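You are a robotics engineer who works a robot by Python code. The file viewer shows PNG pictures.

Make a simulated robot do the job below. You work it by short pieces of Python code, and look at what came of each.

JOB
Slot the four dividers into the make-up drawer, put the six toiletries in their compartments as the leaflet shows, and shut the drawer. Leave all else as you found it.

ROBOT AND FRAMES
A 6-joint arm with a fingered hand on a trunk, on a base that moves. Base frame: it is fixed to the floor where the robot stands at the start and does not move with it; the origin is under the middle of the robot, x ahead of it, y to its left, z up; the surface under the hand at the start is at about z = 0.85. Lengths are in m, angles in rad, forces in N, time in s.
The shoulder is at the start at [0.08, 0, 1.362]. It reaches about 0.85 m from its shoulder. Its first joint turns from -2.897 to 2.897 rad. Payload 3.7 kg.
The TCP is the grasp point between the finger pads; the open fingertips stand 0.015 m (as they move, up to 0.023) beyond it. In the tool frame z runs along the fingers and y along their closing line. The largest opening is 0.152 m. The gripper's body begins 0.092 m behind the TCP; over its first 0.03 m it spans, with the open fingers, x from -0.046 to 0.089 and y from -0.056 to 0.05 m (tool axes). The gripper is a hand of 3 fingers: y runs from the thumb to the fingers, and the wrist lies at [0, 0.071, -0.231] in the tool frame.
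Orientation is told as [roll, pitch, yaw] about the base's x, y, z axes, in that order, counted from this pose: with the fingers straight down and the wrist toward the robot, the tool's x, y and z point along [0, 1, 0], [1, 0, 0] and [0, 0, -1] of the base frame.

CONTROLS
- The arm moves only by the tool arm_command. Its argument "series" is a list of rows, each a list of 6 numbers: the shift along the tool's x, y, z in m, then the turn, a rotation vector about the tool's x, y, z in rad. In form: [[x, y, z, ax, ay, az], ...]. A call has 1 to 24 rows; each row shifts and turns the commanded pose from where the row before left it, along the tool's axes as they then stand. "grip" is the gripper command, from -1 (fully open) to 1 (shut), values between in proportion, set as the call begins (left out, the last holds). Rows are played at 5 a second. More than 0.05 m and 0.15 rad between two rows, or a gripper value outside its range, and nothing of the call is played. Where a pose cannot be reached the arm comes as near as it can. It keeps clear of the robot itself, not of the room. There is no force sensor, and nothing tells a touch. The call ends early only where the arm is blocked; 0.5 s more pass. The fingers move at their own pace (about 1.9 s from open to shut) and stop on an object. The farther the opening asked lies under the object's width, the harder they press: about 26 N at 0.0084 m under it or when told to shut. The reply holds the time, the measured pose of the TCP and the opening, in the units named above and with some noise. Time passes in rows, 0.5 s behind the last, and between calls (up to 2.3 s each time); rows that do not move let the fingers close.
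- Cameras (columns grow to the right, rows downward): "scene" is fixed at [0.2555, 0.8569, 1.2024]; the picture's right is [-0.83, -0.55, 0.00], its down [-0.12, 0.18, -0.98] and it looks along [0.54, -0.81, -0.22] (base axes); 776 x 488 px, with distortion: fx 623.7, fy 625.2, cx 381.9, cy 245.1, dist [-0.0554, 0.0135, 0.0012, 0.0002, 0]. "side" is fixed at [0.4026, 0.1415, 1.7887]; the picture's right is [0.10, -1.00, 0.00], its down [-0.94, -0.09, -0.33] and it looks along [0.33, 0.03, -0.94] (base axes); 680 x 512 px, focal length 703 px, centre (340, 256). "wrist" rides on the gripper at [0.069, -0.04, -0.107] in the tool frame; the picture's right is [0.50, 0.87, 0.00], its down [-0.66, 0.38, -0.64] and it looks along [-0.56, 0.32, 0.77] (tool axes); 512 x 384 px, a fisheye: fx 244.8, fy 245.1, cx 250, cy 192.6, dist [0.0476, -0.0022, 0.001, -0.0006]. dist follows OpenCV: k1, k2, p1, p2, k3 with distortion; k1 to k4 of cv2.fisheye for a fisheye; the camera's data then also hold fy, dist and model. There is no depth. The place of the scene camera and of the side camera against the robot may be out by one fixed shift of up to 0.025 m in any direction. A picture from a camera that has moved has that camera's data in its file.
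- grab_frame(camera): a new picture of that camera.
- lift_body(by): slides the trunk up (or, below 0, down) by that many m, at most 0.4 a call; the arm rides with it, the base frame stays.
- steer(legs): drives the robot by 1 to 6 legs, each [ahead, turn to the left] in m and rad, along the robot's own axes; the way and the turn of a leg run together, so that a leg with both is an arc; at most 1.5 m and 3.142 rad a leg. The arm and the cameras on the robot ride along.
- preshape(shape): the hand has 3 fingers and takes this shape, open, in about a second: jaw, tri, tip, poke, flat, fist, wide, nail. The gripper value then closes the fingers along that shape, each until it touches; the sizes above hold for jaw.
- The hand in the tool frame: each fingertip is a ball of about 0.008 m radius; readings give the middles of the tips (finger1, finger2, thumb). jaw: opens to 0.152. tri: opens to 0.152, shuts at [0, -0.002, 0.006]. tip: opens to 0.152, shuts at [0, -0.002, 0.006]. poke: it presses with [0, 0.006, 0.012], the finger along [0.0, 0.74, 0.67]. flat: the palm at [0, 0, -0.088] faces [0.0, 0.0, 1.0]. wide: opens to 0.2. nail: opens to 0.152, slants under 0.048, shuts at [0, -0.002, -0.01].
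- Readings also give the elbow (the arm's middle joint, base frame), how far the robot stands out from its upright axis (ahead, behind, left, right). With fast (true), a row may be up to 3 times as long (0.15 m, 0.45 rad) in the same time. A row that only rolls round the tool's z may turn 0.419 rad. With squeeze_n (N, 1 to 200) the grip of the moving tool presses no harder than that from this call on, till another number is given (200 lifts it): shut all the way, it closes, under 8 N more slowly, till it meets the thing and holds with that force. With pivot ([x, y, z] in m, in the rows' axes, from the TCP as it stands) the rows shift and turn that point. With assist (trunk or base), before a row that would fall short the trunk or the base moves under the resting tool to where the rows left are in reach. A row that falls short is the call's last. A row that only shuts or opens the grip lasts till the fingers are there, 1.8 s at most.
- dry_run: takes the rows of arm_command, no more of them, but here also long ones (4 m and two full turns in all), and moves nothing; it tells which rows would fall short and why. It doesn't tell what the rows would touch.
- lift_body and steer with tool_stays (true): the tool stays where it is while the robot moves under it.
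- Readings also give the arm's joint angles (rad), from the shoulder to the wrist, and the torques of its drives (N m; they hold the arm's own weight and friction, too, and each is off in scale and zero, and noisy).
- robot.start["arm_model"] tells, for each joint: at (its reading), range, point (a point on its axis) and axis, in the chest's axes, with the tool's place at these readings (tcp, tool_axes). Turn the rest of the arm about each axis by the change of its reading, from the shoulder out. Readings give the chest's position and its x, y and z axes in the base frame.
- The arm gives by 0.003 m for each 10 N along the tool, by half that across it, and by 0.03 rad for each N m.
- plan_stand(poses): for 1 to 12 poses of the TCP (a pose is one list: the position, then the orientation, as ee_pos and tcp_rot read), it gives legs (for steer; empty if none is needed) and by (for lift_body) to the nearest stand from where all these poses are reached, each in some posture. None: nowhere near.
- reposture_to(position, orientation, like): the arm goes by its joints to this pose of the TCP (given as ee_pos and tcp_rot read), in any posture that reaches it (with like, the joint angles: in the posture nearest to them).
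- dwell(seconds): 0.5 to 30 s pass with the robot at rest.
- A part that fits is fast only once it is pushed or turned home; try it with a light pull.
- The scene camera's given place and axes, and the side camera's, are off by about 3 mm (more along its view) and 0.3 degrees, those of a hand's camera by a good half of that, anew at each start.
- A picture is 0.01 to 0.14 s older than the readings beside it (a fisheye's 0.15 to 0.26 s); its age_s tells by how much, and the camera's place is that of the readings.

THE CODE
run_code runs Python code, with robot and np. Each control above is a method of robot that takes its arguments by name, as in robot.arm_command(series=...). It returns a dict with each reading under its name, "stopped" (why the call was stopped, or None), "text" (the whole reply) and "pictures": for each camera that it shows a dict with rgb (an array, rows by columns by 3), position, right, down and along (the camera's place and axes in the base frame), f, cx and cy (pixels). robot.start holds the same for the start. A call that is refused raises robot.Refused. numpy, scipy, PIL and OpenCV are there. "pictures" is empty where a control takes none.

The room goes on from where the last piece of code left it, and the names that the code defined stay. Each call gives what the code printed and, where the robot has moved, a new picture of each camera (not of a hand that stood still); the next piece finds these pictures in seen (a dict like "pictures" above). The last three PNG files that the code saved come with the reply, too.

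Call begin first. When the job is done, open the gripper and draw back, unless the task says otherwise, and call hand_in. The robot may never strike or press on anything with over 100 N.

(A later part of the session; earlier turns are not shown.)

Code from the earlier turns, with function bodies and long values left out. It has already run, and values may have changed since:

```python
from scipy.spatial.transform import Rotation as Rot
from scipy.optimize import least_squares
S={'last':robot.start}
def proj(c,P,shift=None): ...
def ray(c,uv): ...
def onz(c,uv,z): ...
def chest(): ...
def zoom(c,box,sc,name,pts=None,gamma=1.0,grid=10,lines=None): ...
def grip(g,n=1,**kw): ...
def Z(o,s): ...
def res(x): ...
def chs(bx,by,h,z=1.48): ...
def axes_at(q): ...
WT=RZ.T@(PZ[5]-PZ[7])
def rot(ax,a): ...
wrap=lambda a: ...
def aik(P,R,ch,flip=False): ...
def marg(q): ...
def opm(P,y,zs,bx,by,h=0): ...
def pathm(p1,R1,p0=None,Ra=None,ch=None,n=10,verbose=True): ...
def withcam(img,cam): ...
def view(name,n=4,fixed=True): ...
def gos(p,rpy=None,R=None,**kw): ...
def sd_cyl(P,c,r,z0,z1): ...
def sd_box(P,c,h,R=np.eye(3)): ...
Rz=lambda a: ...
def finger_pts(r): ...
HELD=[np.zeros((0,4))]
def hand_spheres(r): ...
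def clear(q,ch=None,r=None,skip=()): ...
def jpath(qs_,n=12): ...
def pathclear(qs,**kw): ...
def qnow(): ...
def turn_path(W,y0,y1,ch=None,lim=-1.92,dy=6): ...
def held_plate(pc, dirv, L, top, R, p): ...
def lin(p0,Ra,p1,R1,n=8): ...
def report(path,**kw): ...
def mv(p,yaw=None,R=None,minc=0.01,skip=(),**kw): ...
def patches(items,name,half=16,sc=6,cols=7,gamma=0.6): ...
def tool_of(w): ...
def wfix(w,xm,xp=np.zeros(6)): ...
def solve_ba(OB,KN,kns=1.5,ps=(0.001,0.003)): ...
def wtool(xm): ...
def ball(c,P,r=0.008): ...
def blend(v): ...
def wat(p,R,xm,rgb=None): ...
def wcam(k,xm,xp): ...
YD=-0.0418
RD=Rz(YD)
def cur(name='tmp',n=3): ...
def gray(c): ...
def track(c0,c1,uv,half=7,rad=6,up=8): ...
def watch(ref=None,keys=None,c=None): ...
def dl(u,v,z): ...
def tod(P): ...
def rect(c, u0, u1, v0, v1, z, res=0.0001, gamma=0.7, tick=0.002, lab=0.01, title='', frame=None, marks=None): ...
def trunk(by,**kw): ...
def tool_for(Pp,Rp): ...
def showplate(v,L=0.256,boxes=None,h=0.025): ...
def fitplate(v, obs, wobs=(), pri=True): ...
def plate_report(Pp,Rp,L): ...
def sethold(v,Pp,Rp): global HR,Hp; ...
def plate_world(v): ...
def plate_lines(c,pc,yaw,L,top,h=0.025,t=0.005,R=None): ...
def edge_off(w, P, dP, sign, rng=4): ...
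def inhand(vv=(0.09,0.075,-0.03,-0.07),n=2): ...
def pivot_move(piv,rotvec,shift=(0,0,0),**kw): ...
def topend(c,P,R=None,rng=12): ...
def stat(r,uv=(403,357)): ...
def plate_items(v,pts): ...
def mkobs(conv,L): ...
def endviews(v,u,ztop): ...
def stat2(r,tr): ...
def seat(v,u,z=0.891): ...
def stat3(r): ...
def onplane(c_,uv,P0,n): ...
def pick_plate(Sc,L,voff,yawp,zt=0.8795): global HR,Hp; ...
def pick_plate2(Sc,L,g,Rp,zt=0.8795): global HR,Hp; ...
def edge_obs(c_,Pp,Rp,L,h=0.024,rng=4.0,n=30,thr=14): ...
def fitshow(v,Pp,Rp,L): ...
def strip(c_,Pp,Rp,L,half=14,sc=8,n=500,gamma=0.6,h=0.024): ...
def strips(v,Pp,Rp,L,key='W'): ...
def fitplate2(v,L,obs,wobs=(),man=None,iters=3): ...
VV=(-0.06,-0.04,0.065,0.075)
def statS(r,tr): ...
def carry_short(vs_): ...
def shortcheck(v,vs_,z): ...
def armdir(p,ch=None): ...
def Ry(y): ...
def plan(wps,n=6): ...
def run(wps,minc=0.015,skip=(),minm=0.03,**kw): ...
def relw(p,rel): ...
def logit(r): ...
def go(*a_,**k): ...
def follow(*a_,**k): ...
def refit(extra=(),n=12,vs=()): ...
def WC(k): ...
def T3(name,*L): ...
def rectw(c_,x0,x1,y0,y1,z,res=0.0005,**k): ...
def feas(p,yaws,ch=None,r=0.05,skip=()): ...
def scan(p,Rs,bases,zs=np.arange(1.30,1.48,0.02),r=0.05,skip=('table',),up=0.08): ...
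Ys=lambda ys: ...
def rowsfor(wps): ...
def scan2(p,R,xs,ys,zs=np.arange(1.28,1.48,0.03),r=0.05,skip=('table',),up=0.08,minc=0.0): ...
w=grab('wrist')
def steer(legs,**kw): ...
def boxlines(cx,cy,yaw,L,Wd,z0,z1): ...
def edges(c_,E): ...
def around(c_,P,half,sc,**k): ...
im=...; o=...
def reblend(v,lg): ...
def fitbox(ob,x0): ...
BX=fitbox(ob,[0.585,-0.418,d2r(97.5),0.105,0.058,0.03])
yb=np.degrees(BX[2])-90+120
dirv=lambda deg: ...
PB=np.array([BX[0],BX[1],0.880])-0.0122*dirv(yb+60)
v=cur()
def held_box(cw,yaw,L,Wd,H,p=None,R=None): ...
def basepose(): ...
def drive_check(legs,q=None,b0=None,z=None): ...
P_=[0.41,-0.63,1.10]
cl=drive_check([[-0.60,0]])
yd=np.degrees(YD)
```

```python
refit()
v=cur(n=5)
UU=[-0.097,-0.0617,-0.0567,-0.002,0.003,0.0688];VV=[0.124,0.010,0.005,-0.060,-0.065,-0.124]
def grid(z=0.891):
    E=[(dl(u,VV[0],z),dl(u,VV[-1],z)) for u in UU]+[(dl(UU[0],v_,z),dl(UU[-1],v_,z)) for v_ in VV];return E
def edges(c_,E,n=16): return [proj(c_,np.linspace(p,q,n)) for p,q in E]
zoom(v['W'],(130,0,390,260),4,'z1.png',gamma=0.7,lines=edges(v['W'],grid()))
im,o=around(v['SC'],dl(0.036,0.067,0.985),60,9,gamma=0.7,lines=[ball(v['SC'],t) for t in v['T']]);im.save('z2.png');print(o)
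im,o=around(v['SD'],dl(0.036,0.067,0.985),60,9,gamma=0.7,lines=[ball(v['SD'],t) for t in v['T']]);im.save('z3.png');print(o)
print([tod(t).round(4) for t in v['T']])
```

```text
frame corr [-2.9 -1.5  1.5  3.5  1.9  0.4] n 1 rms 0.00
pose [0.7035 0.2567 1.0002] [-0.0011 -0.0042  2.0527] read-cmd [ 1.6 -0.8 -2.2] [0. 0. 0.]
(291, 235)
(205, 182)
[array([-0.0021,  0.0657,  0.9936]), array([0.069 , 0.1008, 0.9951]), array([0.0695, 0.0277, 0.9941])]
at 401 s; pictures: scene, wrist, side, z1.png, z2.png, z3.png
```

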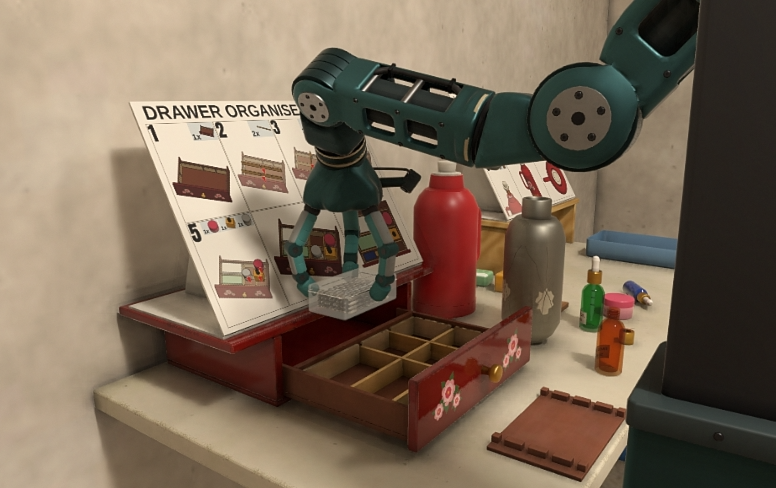

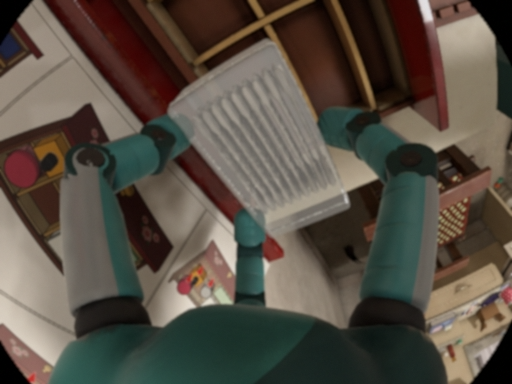

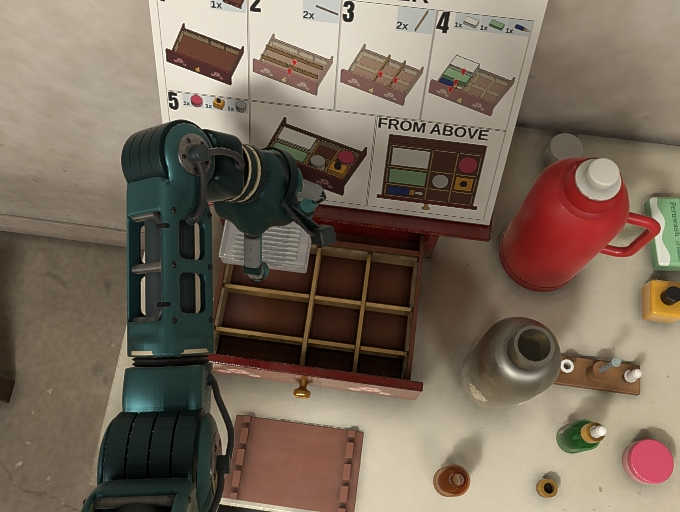

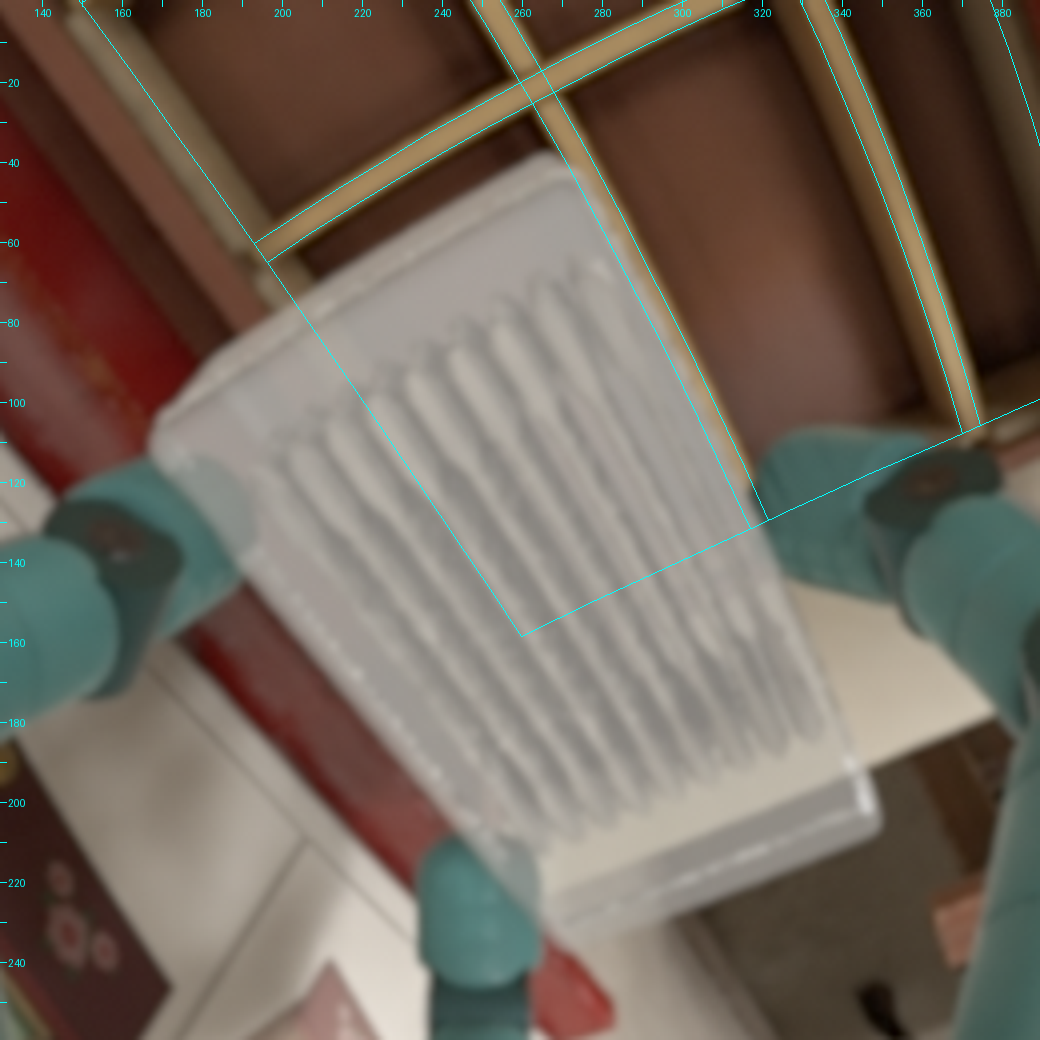

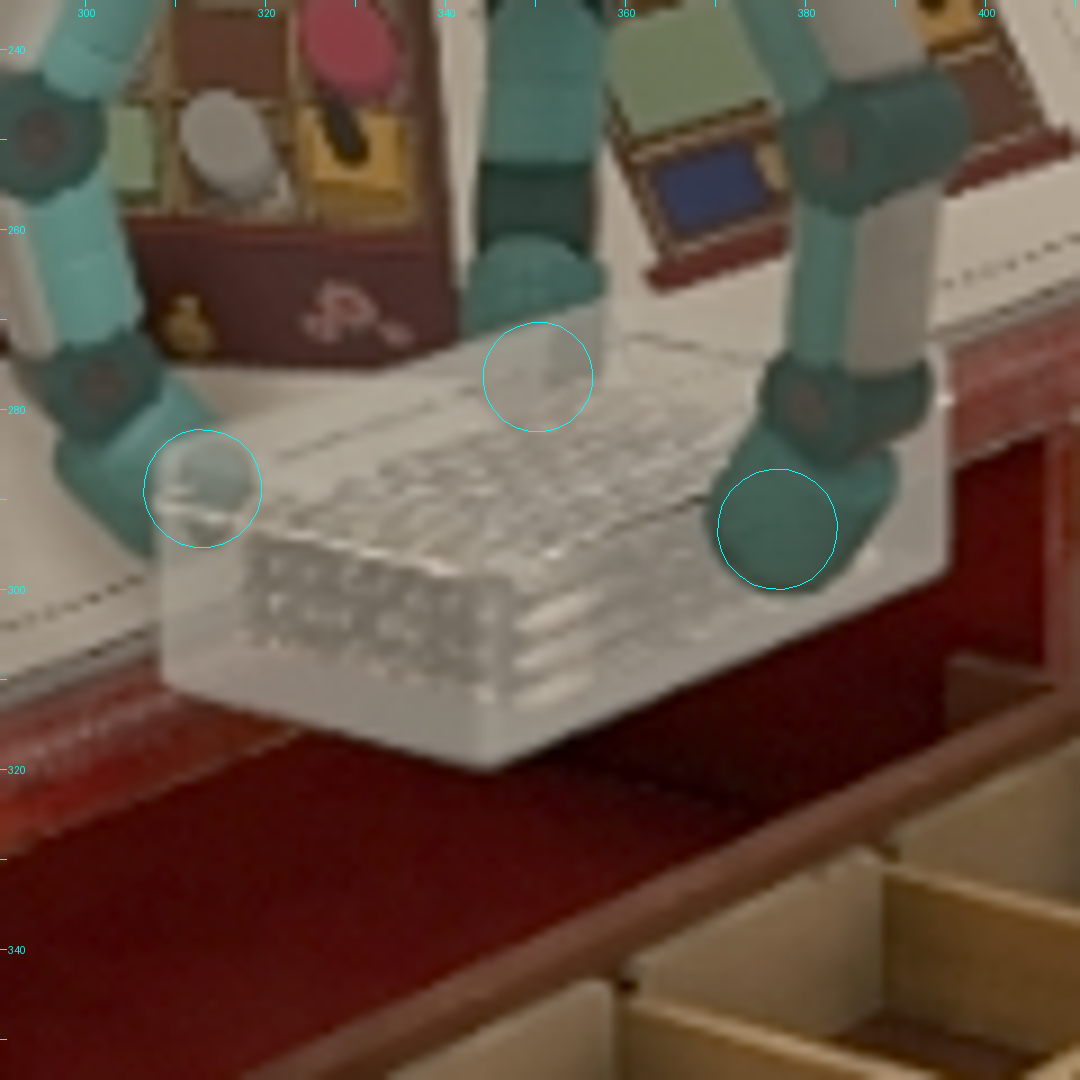

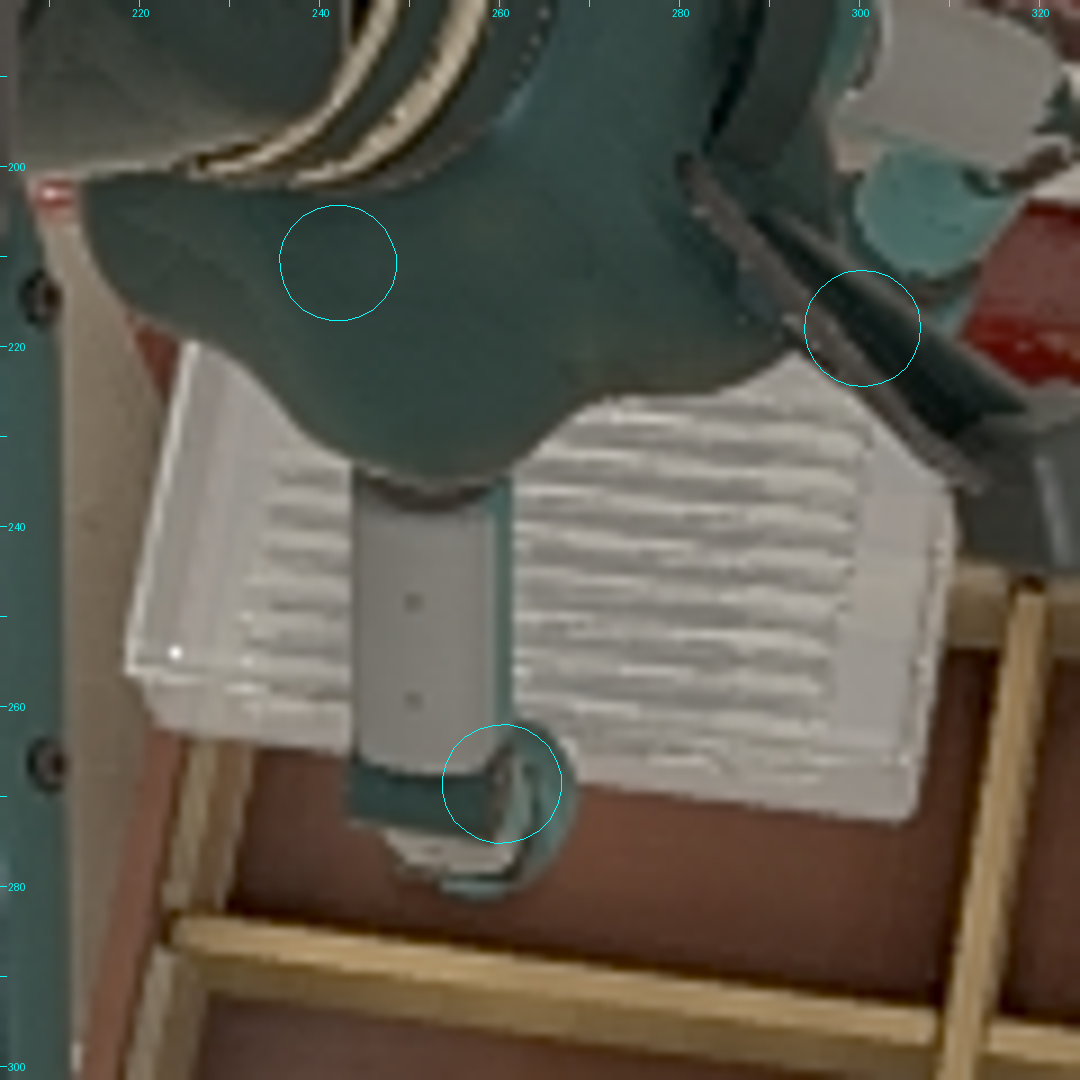

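```python
def sd_rbox(P,h,rr):
    q=np.abs(P)-(np.array(h)-rr);return np.linalg.norm(np.maximum(q,0),axis=-1)+np.minimum(q.max(-1),0)-rr
def sd_rcyl(P,r,hh,rr):
    q=np.stack([np.hypot(P[...,0],P[...,1])-(r-rr),np.abs(P[...,2])-(hh-rr)],-1);return np.linalg.norm(np.maximum(q,0),axis=-1)+np.minimum(q.max(-1),0)-rr
def silres(obs,cen,R,sdf,span=0.08):
    o=[]
    for c_,uv in obs:
        d=ray(c_,uv);O=np.array(c_['position']);t0=(cen-O)@d;ts=t0+np.linspace(-span,span,801)
        o.append(sdf((O+ts[:,None]*d-cen)@R).min())
    return np.array(o)
def pts(c_,o,s,L): zz=Z(o,s);return [(c_,zz(*p)) for p in L]
obs=pts(v['W'],(130,0),4,[(160,410),(215,352),(300,295),(400,232),(520,157),(600,190),(640,265),(790,575),(850,725),(882,815),(800,868),(700,908),(300,640),(400,765),(152,455)])\
+pts(v['SC'],(291,235),9,[(160,560),(162,660),(200,700),(350,741),(470,769),(520,762),(700,682),(900,595),(948,560),(948,420),(330,388),(420,360)])\
+pts(v['SD'],(205,182),9,[(180,360),(150,530),(126,660),(200,735),(330,750),(650,790),(880,820),(918,780),(935,660),(955,545)])
def f(x):
    R=RD@Rot.from_rotvec(x[3:6]).as_matrix();return np.r_[silres(obs,dl(*x[:3]),R,lambda P:sd_rbox(P,x[6:9]/2,0.002))/0.0005,x[3:5]/0.05]
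s_=least_squares(f,[0.034,0.066,0.985,0,0,0,0.057,0.104,0.031],x_scale=[.001]*3+[.01]*3+[.001]*3,loss='soft_l1',diff_step=None)
print(s_.x.round(4),(s_.fun*0.5).round(1));xb=s_.x
print('tcp',tod(S['cp']),tod(v['b'][0]))
```

```text
[ 0.0337  0.0647  0.9893  0.0013 -0.0368  0.0041  0.0571  0.1061  0.0337] [ 0.8  0.4  0.3  0.3  1.   0.7  0.7  1.   0.9  0.6  0.5  0.2 -0.1  0.2 -0.3  0.3  0.   1.3  0.7 -0.3  0.  -0.2 -0.2 -0.7 -1.4 -0.1 -0.4 -0.3 -0.6
 -0.3 -0.2 -0.4 -0.4 -0.2 -0.7 -0.9 -0.5  0.  -0.4]
tcp [0.0472 0.0654 1.0015] [0.0478 0.0654 1.0002]
at 401 s; pictures: none, as the robot has not moved
```

```python
pb,Rb=v['b'];cen=dl(*xb[:3]);Robj=RD@Rot.from_rotvec(xb[3:6]).as_matrix()
# object pose in the tool frame
OT=(Rb.T@(cen-pb),Rb.T@Robj)
def tool_for(cen,Robj): R=Robj@OT[1].T;return cen-R@OT[0],R
def objnow(v_=None):
    p,R=(S['cp'],S['cR']) if v_ is None else v_['b'];return p+R@OT[0],R@OT[1]
def boxE(cen,R,size):
    h=np.array(size)/2;E=[]
    for ax in range(3):
        o=[i for i in range(3) if i!=ax]
        for s1_ in(-1,1):
            for s2_ in(-1,1):
                p=np.zeros(3);p[o[0]]=s1_*h[o[0]];p[o[1]]=s2_*h[o[1]];q=p.copy();p[ax]=-h[ax];q[ax]=h[ax];E.append((cen+R@p,cen+R@q))
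    return E
S['cp'],S['cR']=0.5*(S['cp']+pb),S['cR']
Rt=RD@Rot.from_rotvec([0,-0.13,0]).as_matrix()
w1=tool_for(dl(0.030,0.067,0.975),Rt);w2=tool_for(dl(0.0345,0.067,0.925),Rt)
run([w1,w2],minc=0.008,step=0.015)
refit()
v=cur(n=4);E=boxE(*objnow(v),[0.056,0.104,0.032])
def show3(v,P,E,half=(130,55,60),sc=(3,8,7),gamma=0.6,g=True):
    ims=[]
    for key,h_,s2_ in zip(('W','SC','SD'),half,sc):
        c_=v[key];ims.append(around(c_,P,h_,s2_,gamma=gamma,lines=edges(c_,E+(grid() if g else []))+[ball(c_,t) for t in v['T']])[0])
    ims[0].save('z1.png');ims[1].save('z2.png');ims[2].save('z3.png')
show3(v,objnow(v)[0],E,half=(150,60,65))
print([tod(t).round(4) for t in v['T']],tod(objnow(v)[0]))
```

```text
margin 0.36 jump 0.04 [(0.013, 'cab', 'fing'), (0.019, 'leaf', 'fing'), (0.053, 'table', 'held'), (0.08, 'front', 'fing')]
t 402.8 pos [0.7053, 0.2593, 0.9375] rot [-0.077, 0.041, 2.049] w 0.0731 stop None q [-1.71, 0.508, 0.0, 1.1, -0.691, -1.318, -1.798]
frame corr [ 0.9  0.2  0.2 -0.   2.   0.9] n 2 rms 0.57
pose [0.7046 0.2594 0.937 ] [-0.0789  0.0416  2.0485] read-cmd [ 0.9  0.1 -0.2] [0.3 2.  1. ]
[array([-0.0003,  0.0685,  0.9259]), array([0.0705, 0.1034, 0.9338]), array([0.0709, 0.0303, 0.9329])] [0.0358 0.0674 0.9249]
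at 403 s; pictures: scene, wrist, side, z1.png, z2.png, z3.png
```

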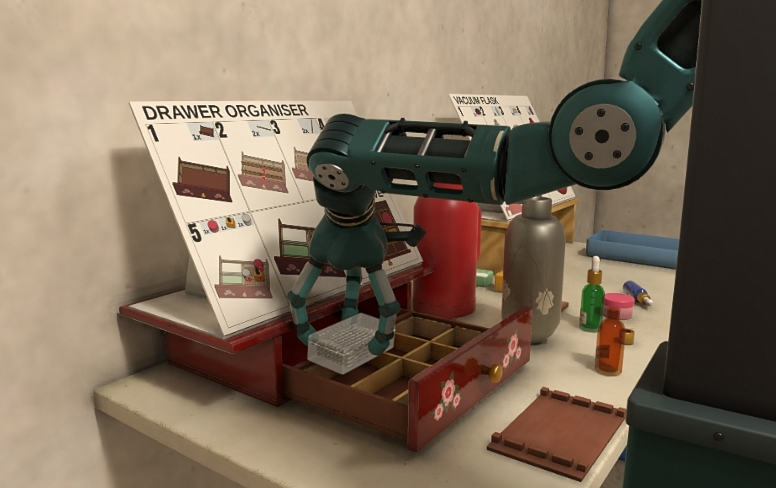

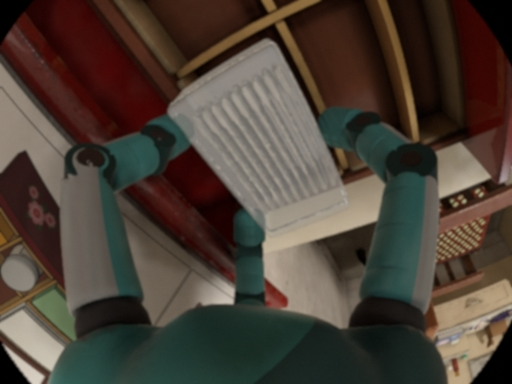

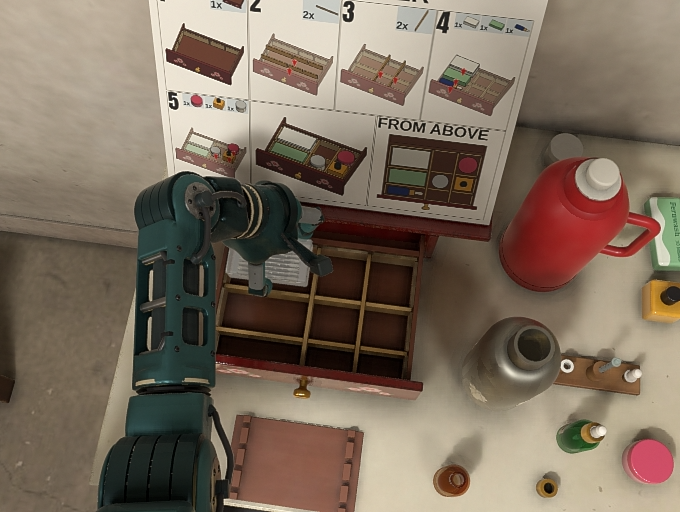

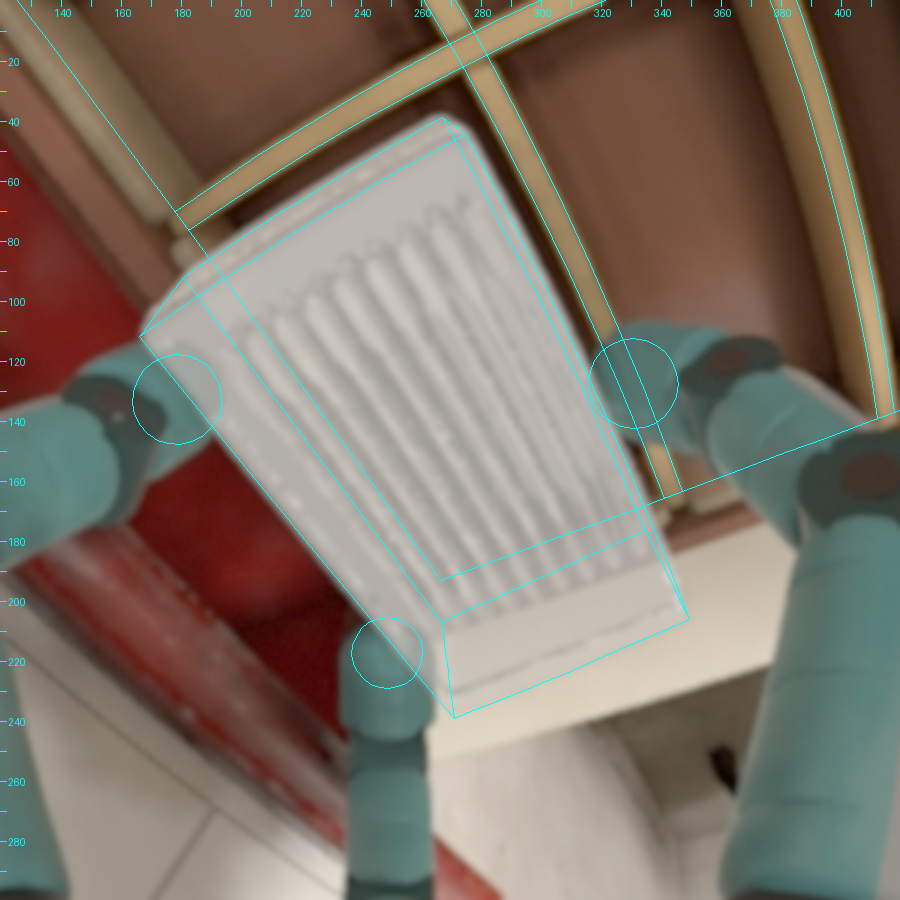

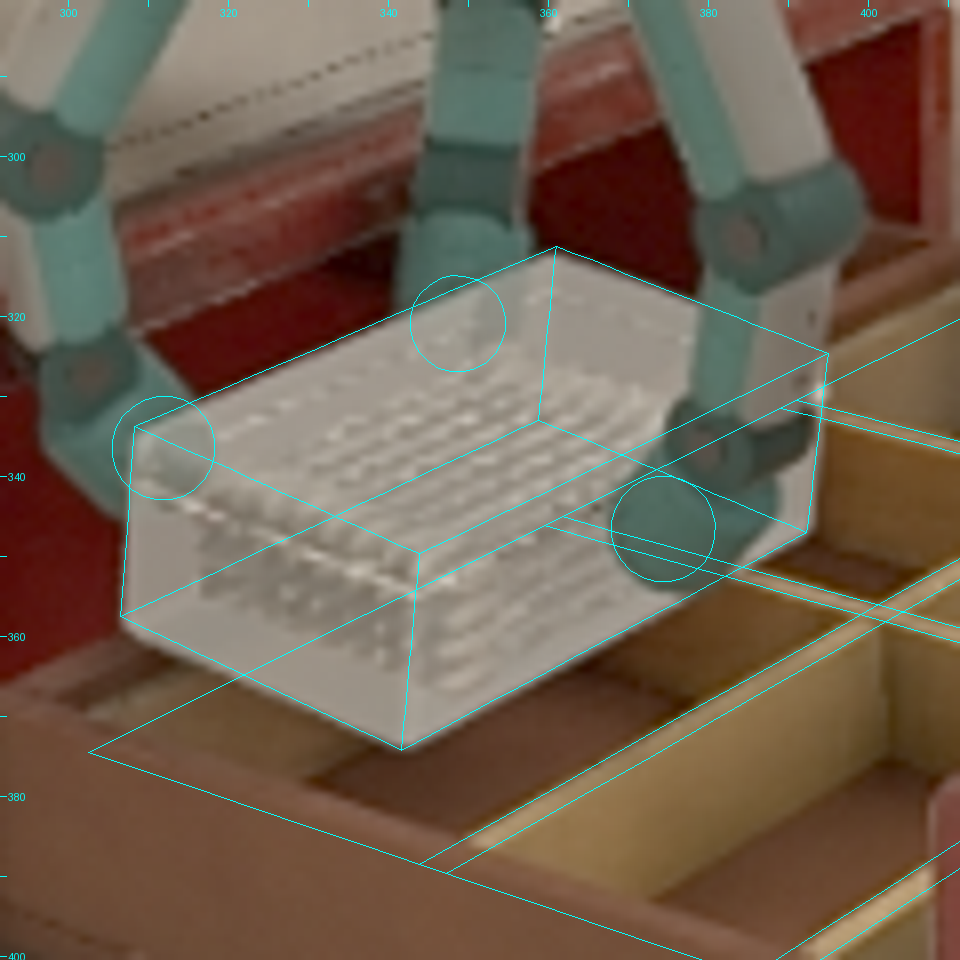

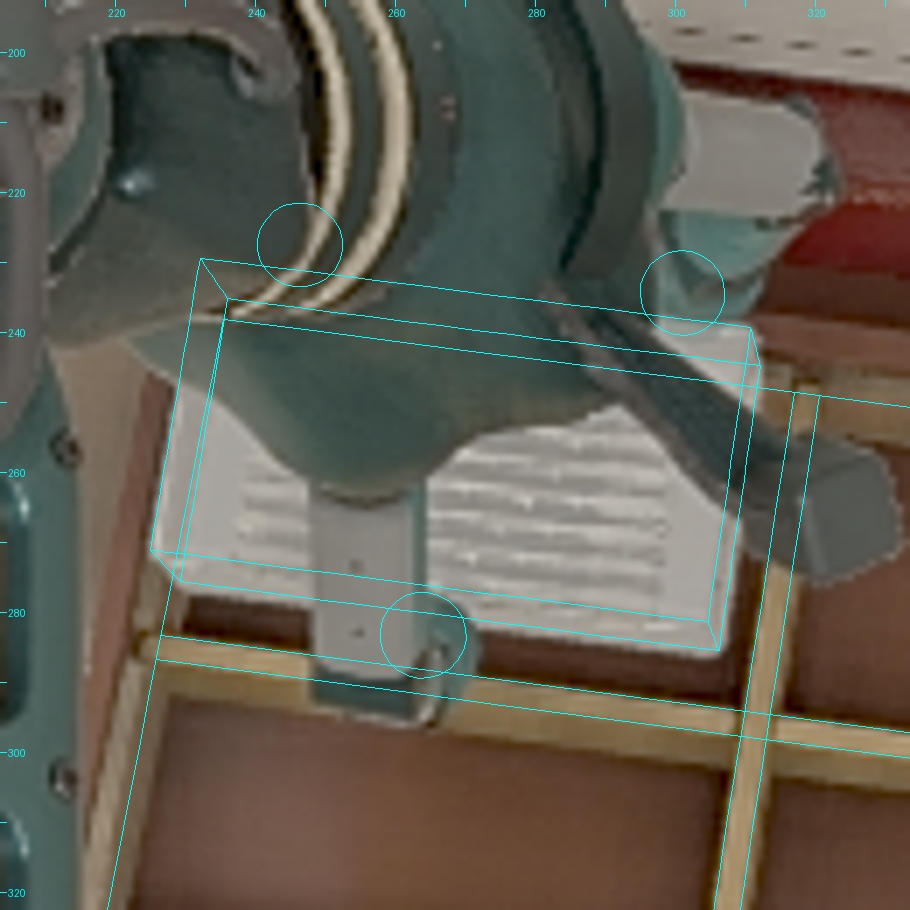

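```python
run([tool_for(dl(0.0355,0.0675,0.9015),Rt)],minc=0.005,step=0.006)
v=cur(n=3);E=boxE(*objnow(v),[0.056,0.104,0.032])
show3(v,objnow(v)[0],[],half=(150,60,65),g=False)
print([tod(t).round(4) for t in v['T']],tod(objnow(v)[0]),v['r']['joint torques'])
```

```text
margin 0.30 jump 0.02 [(0.011, 'cab', 'fing'), (0.017, 'leaf', 'fing'), (0.029, 'table', 'held'), (0.075, 'front', 'fing')]
t 404.3 pos [0.7062, 0.2587, 0.9129] rot [-0.086, 0.039, 2.047] w 0.0731 stop None q [-1.709, 0.518, 0.0, 0.99, -0.707, -1.236, -1.728]
pose [0.7052 0.2593 0.9136] [-0.084   0.0411  2.0474] read-cmd [ 2.  -0.8 -0.4] [ 4.8 -2.6  0.2]
[array([0.0004, 0.0686, 0.9023]), array([0.0711, 0.1034, 0.9106]), array([0.0715, 0.0303, 0.9095])] [0.0364 0.0675 0.9014] [-2.78, 11.53, 0.16, 7.04, -0.62, -0.17, 0.05]
at 405 s; pictures: scene, wrist, side, z1.png, z2.png, z3.png
```

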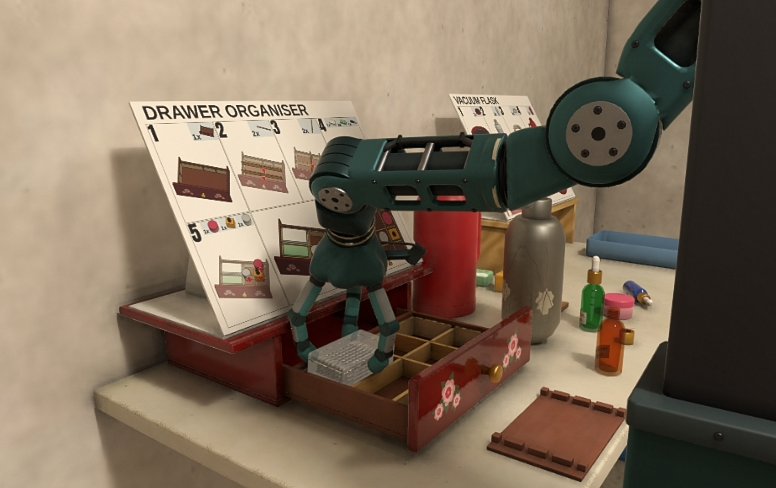

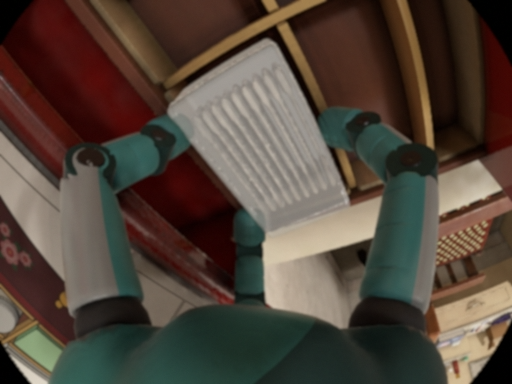

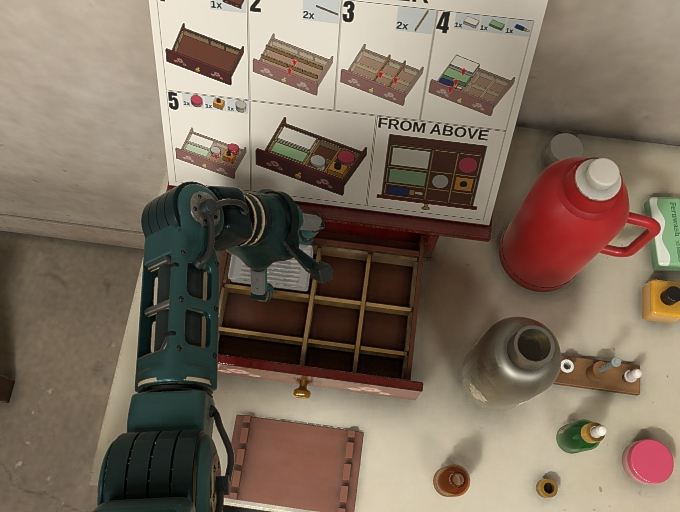

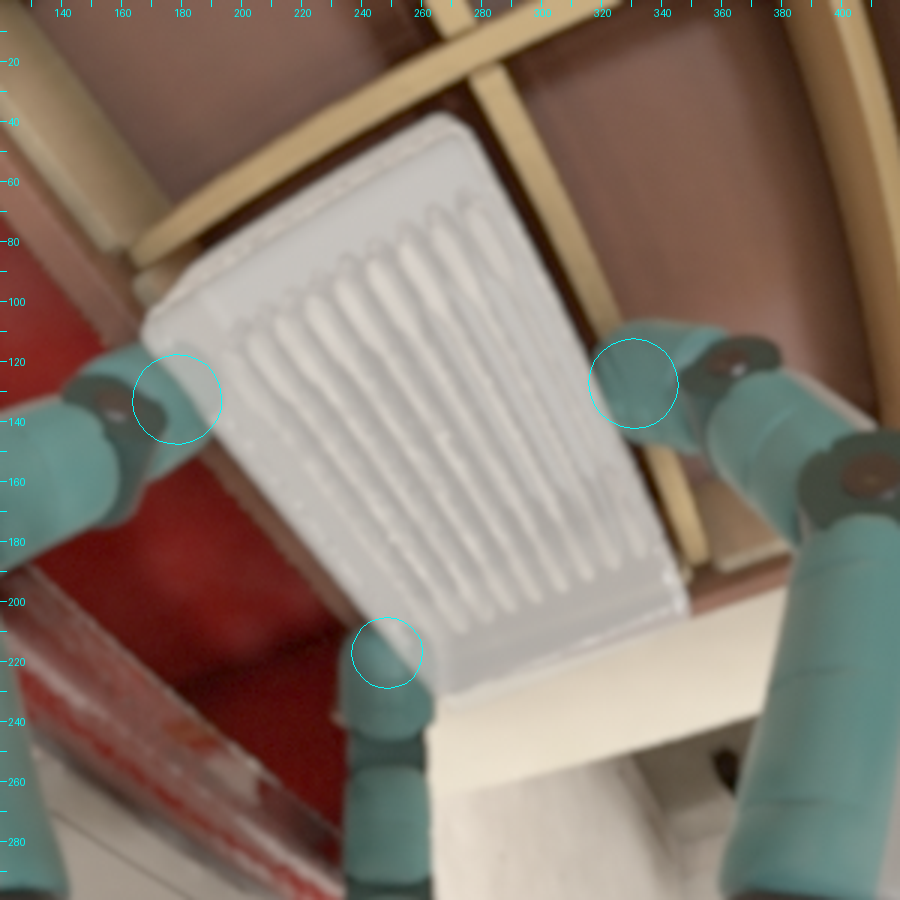

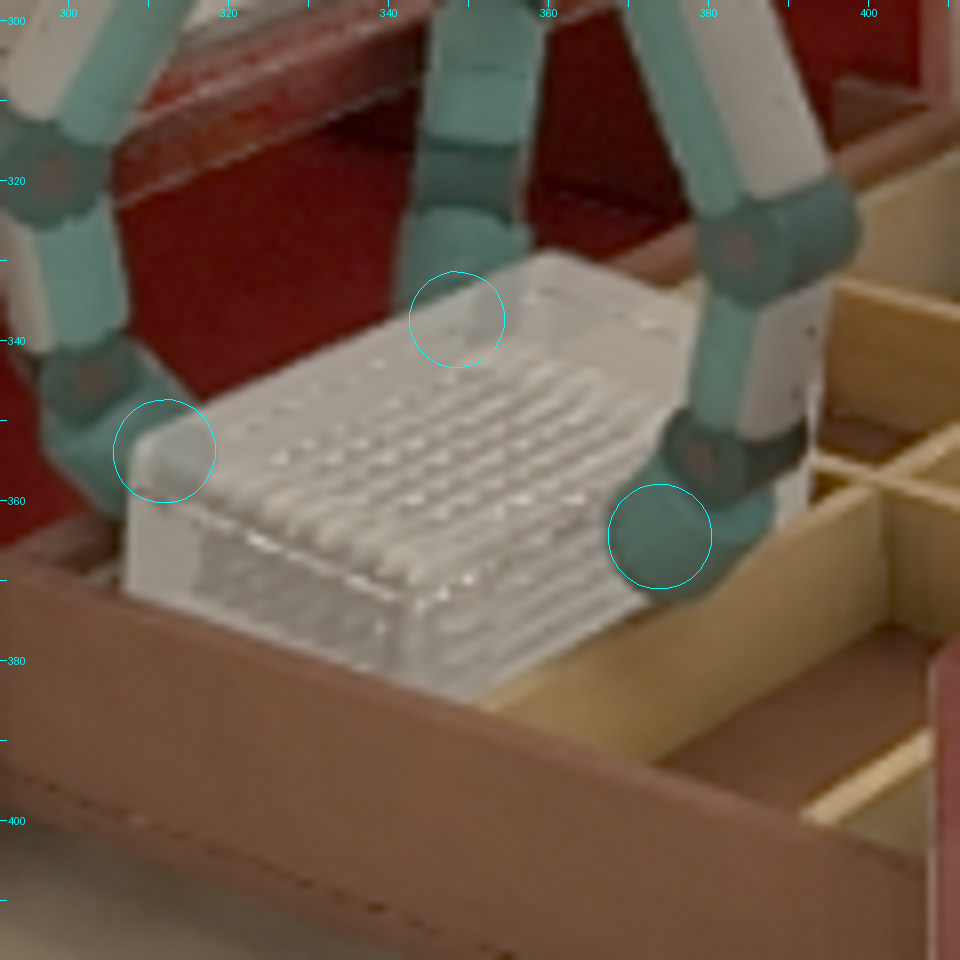

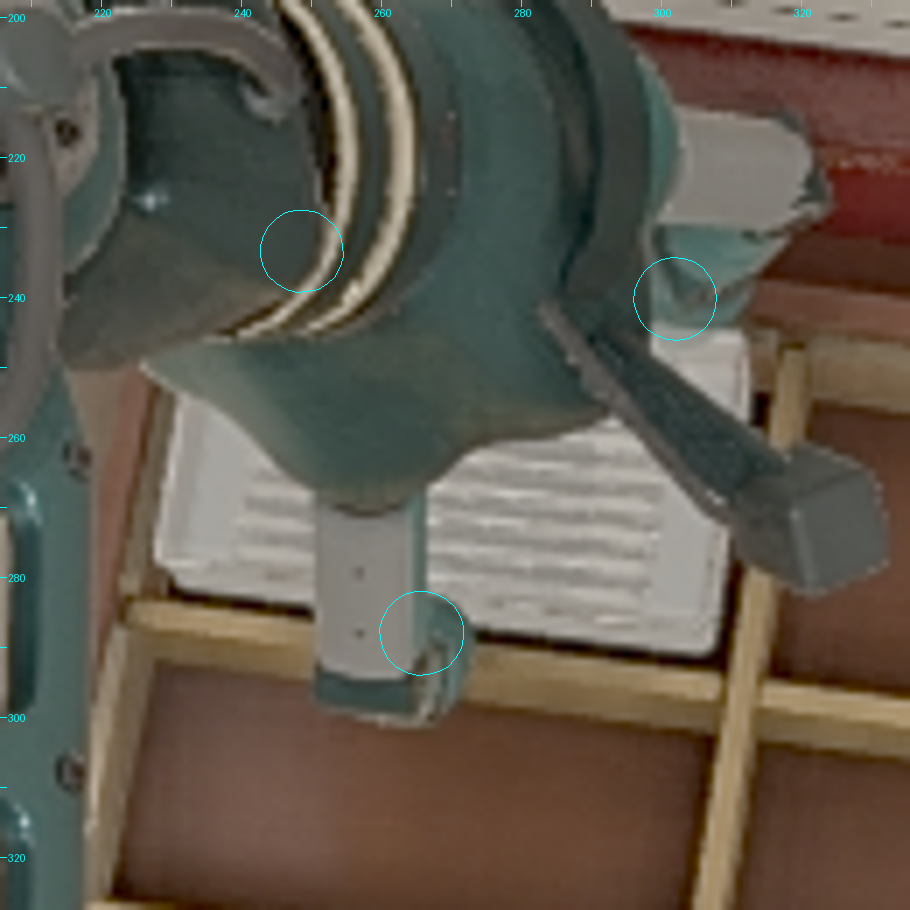

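```python
grip(-0.03);grip(-0.13)
HELD[0]=[]
r=run([(S['cp']+RD@[-0.004,0,0.03],S['cR']),(S['cp']+RD@[-0.03,0,0.09],S['cR'])],minc=0.004,step=0.012)
v=cur(n=3)
E=boxE(dl(0.036,0.067,0.883),RD,[0.056,0.104,0.032])
show3(v,dl(0.036,0.067,0.89),[],half=(130,60,65),g=False)
```

```text
w 0.0797 [[0.0422, 0.0239, 0.0064], [-0.0418, 0.0239, 0.0058], [-0.0001, -0.0483, 0.0055]] None
w 0.0866 [[0.044, 0.0246, 0.0063], [-0.0454, 0.0264, 0.0052], [-0.0002, -0.0518, 0.0057]] None
margin 0.32 jump 0.07 [(0.01, 'cab', 'fing'), (0.016, 'leaf', 'fing'), (0.049, 'table', 'fing'), (0.073, 'front', 'fing')]
t 408.9 pos [0.6747, 0.2619, 1.0049] rot [-0.086, 0.04, 2.047] w 0.0865 stop None q [-1.723, 0.419, 0.0, 1.504, -0.667, -1.567, -1.984]
pose [0.6747 0.2614 1.004 ] [-0.084   0.0413  2.0471] read-cmd [0.5 1.1 1.2] [ 4.8 -2.6  0.2]
at 409 s; pictures: scene, wrist, side, z1.png, z2.png, z3.png
```

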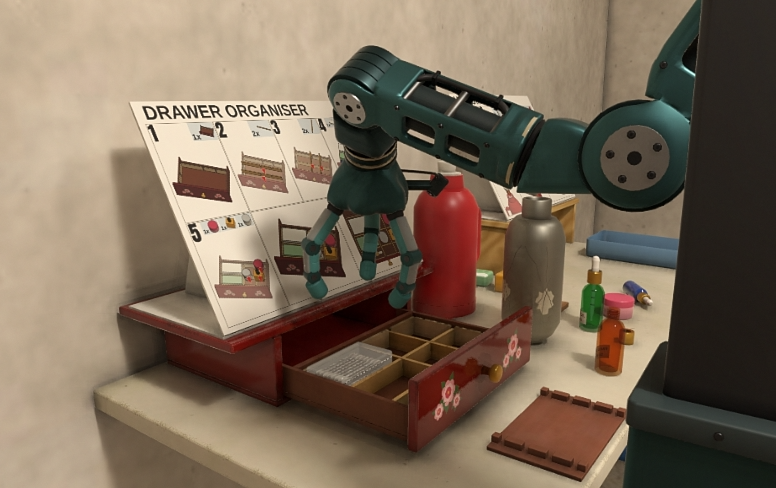

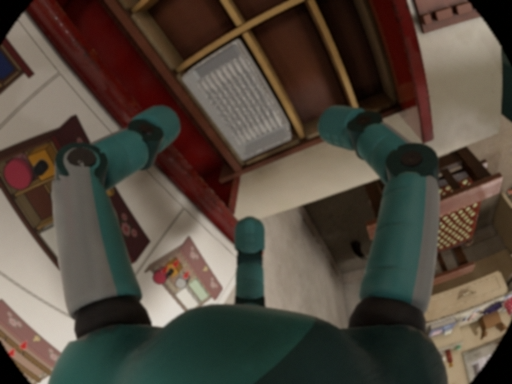

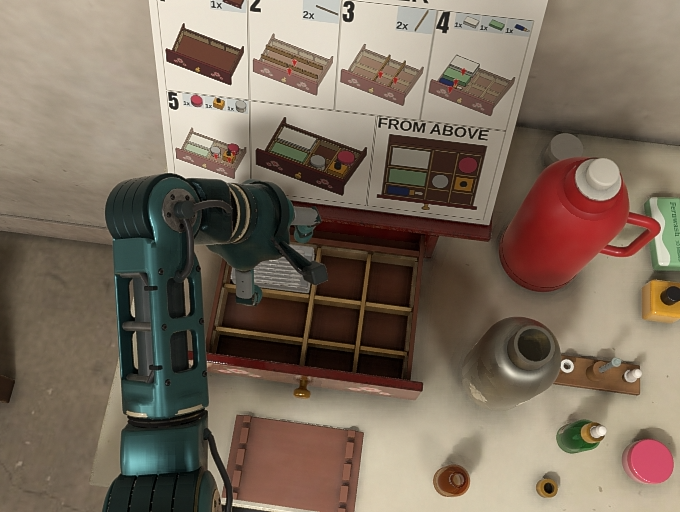

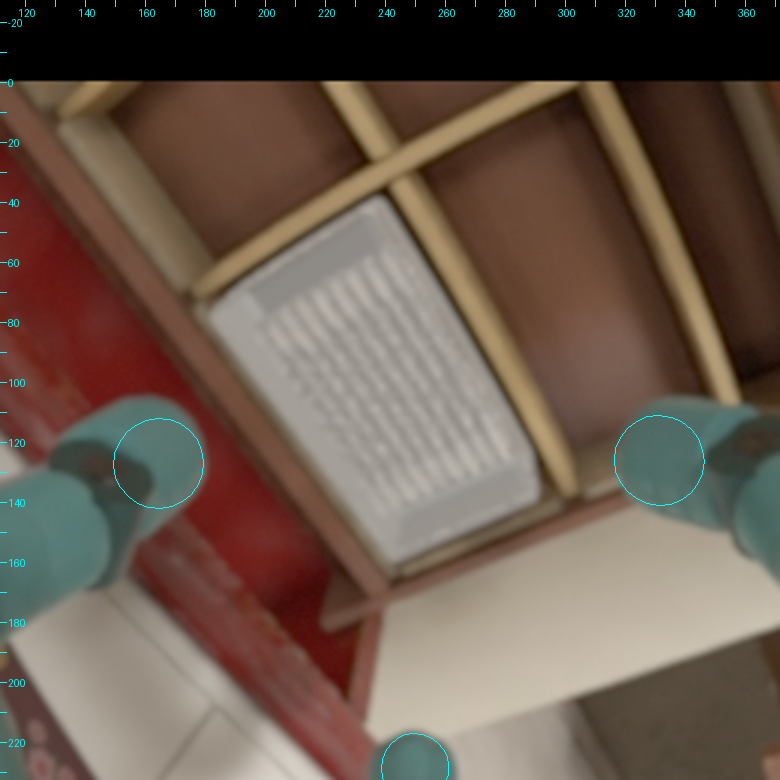

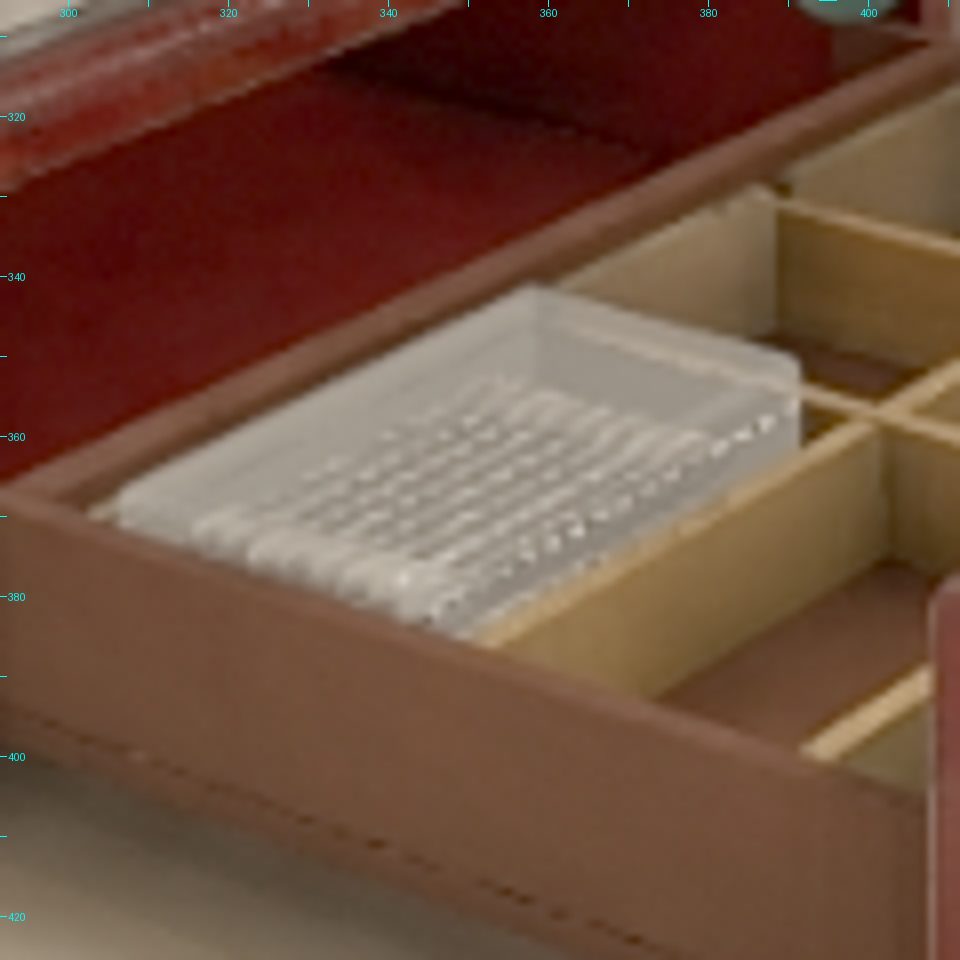

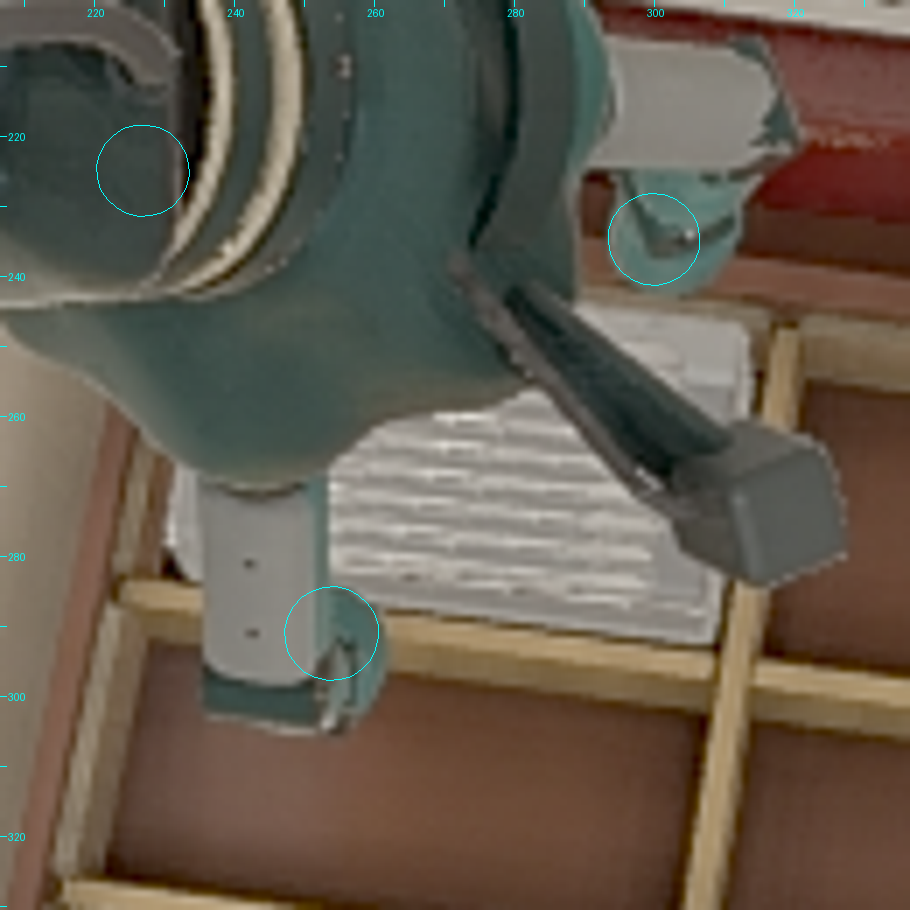

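```python
run([([0.56,0.22,1.07],117),([0.44,0.08,1.10],115),relw([0.38,-0.06,1.10],150)])
d=basepose()[1]+0.14
cl=drive_check([[d,0]]);assert cl[0]>0.04
r=steer([[d,0]])
p=np.array([0.22,-0.66,1.06]);y0=armdir(p)+140
run([(p,y0)])
Wp=p+Ry(y0)@WT
tp=turn_path(Wp,y0,y0-270)
m,pc=report(tp);assert m>0.05 and pc[0][0]>0.05
follow(tp)
r=steer([[0,-basepose()[2]]],tool_stays=True)
r=steer([[0.22-basepose()[0],0]])
print(qnow(),armdir(S['cp']))
```

```text
margin 0.07 jump 0.12 [(0.073, 'front', 'fing'), (0.079, 'cab', 'fing'), (0.08, 'flask', 'fing'), (0.085, 'leaf', 'fing')]
t 412.5 pos [0.38, -0.0616, 1.0995] rot [-0.002, 0.002, 1.568] w 0.0865 stop None q [-0.634, 0.239, 0.0, 2.225, -0.41, -1.847, -2.74]
end [  0.199  -0.14  -89.668] column gap 0.070 [(0.09, 'flask', 'fing'), (0.123, 'green', 'fing'), (0.141, 'amber', 'fing'), (0.206, 'board', 'fing')]
t 415.6 pos [0.3854, -0.5406, 1.0992] rot [0.0, 0.001, 1.572] w 0.0865 stop None q [-0.634, 0.239, 0.0, 2.224, -0.408, -1.848, -2.74]
base [0.1999, -0.1453, -1.559] chest [0.2, -0.1434, 1.4709] [0.479, 0.268, 0.304, 0.304]
margin 0.19 jump 0.09 [(0.208, 'table', 'fing'), (0.255, 'green', 'fore'), (0.299, 'flask', 'fore'), (0.311, 'board', 'fore')]
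t 417.3 pos [0.2198, -0.6608, 1.0595] rot [0.002, -0.009, 0.917] w 0.0865 stop None q [-0.148, 0.36, 0.0, 1.847, -0.483, -1.676, -2.515]
margin 0.09 jump 0.15 [(0.195, 'table', 'fing'), (0.315, 'green', 'fore'), (0.334, 'stand', 'fing'), (0.335, 'leaf2', 'fing')]
t 431.5 pos [0.3192, -0.6473, 1.0598] rot [-0.002, 0.001, 2.488] w 0.0865 stop None q [-0.154, 0.36, 0.0, 1.843, 0.459, -1.646, 2.555]
t 444.5 pos [0.3188, -0.6473, 1.0592] rot [-0.004, 0.005, 2.483] w 0.0865 stop None q [1.607, 0.559, 0.0, 1.492, 0.557, -1.592, 2.335]
base [0.1998, -0.1429, -0.007] chest [0.2004, -0.1452, 1.4716] [0.268, 0.268, 0.304, 0.612]
t 445.9 pos [0.3411, -0.6485, 1.0584] rot [-0.003, 0.003, 2.483] w 0.0865 stop None q [1.606, 0.559, 0.0, 1.492, 0.557, -1.592, 2.335]
base [0.2191, -0.1497, -0.009] chest [0.2233, -0.1452, 1.4708] [0.268, 0.268, 0.304, 0.612]
[ 1.6065  0.5606  0.      1.4854  0.5572 -1.5889  2.3335] -85.6878289158909
at 446 s; pictures: scene, wrist, side
```

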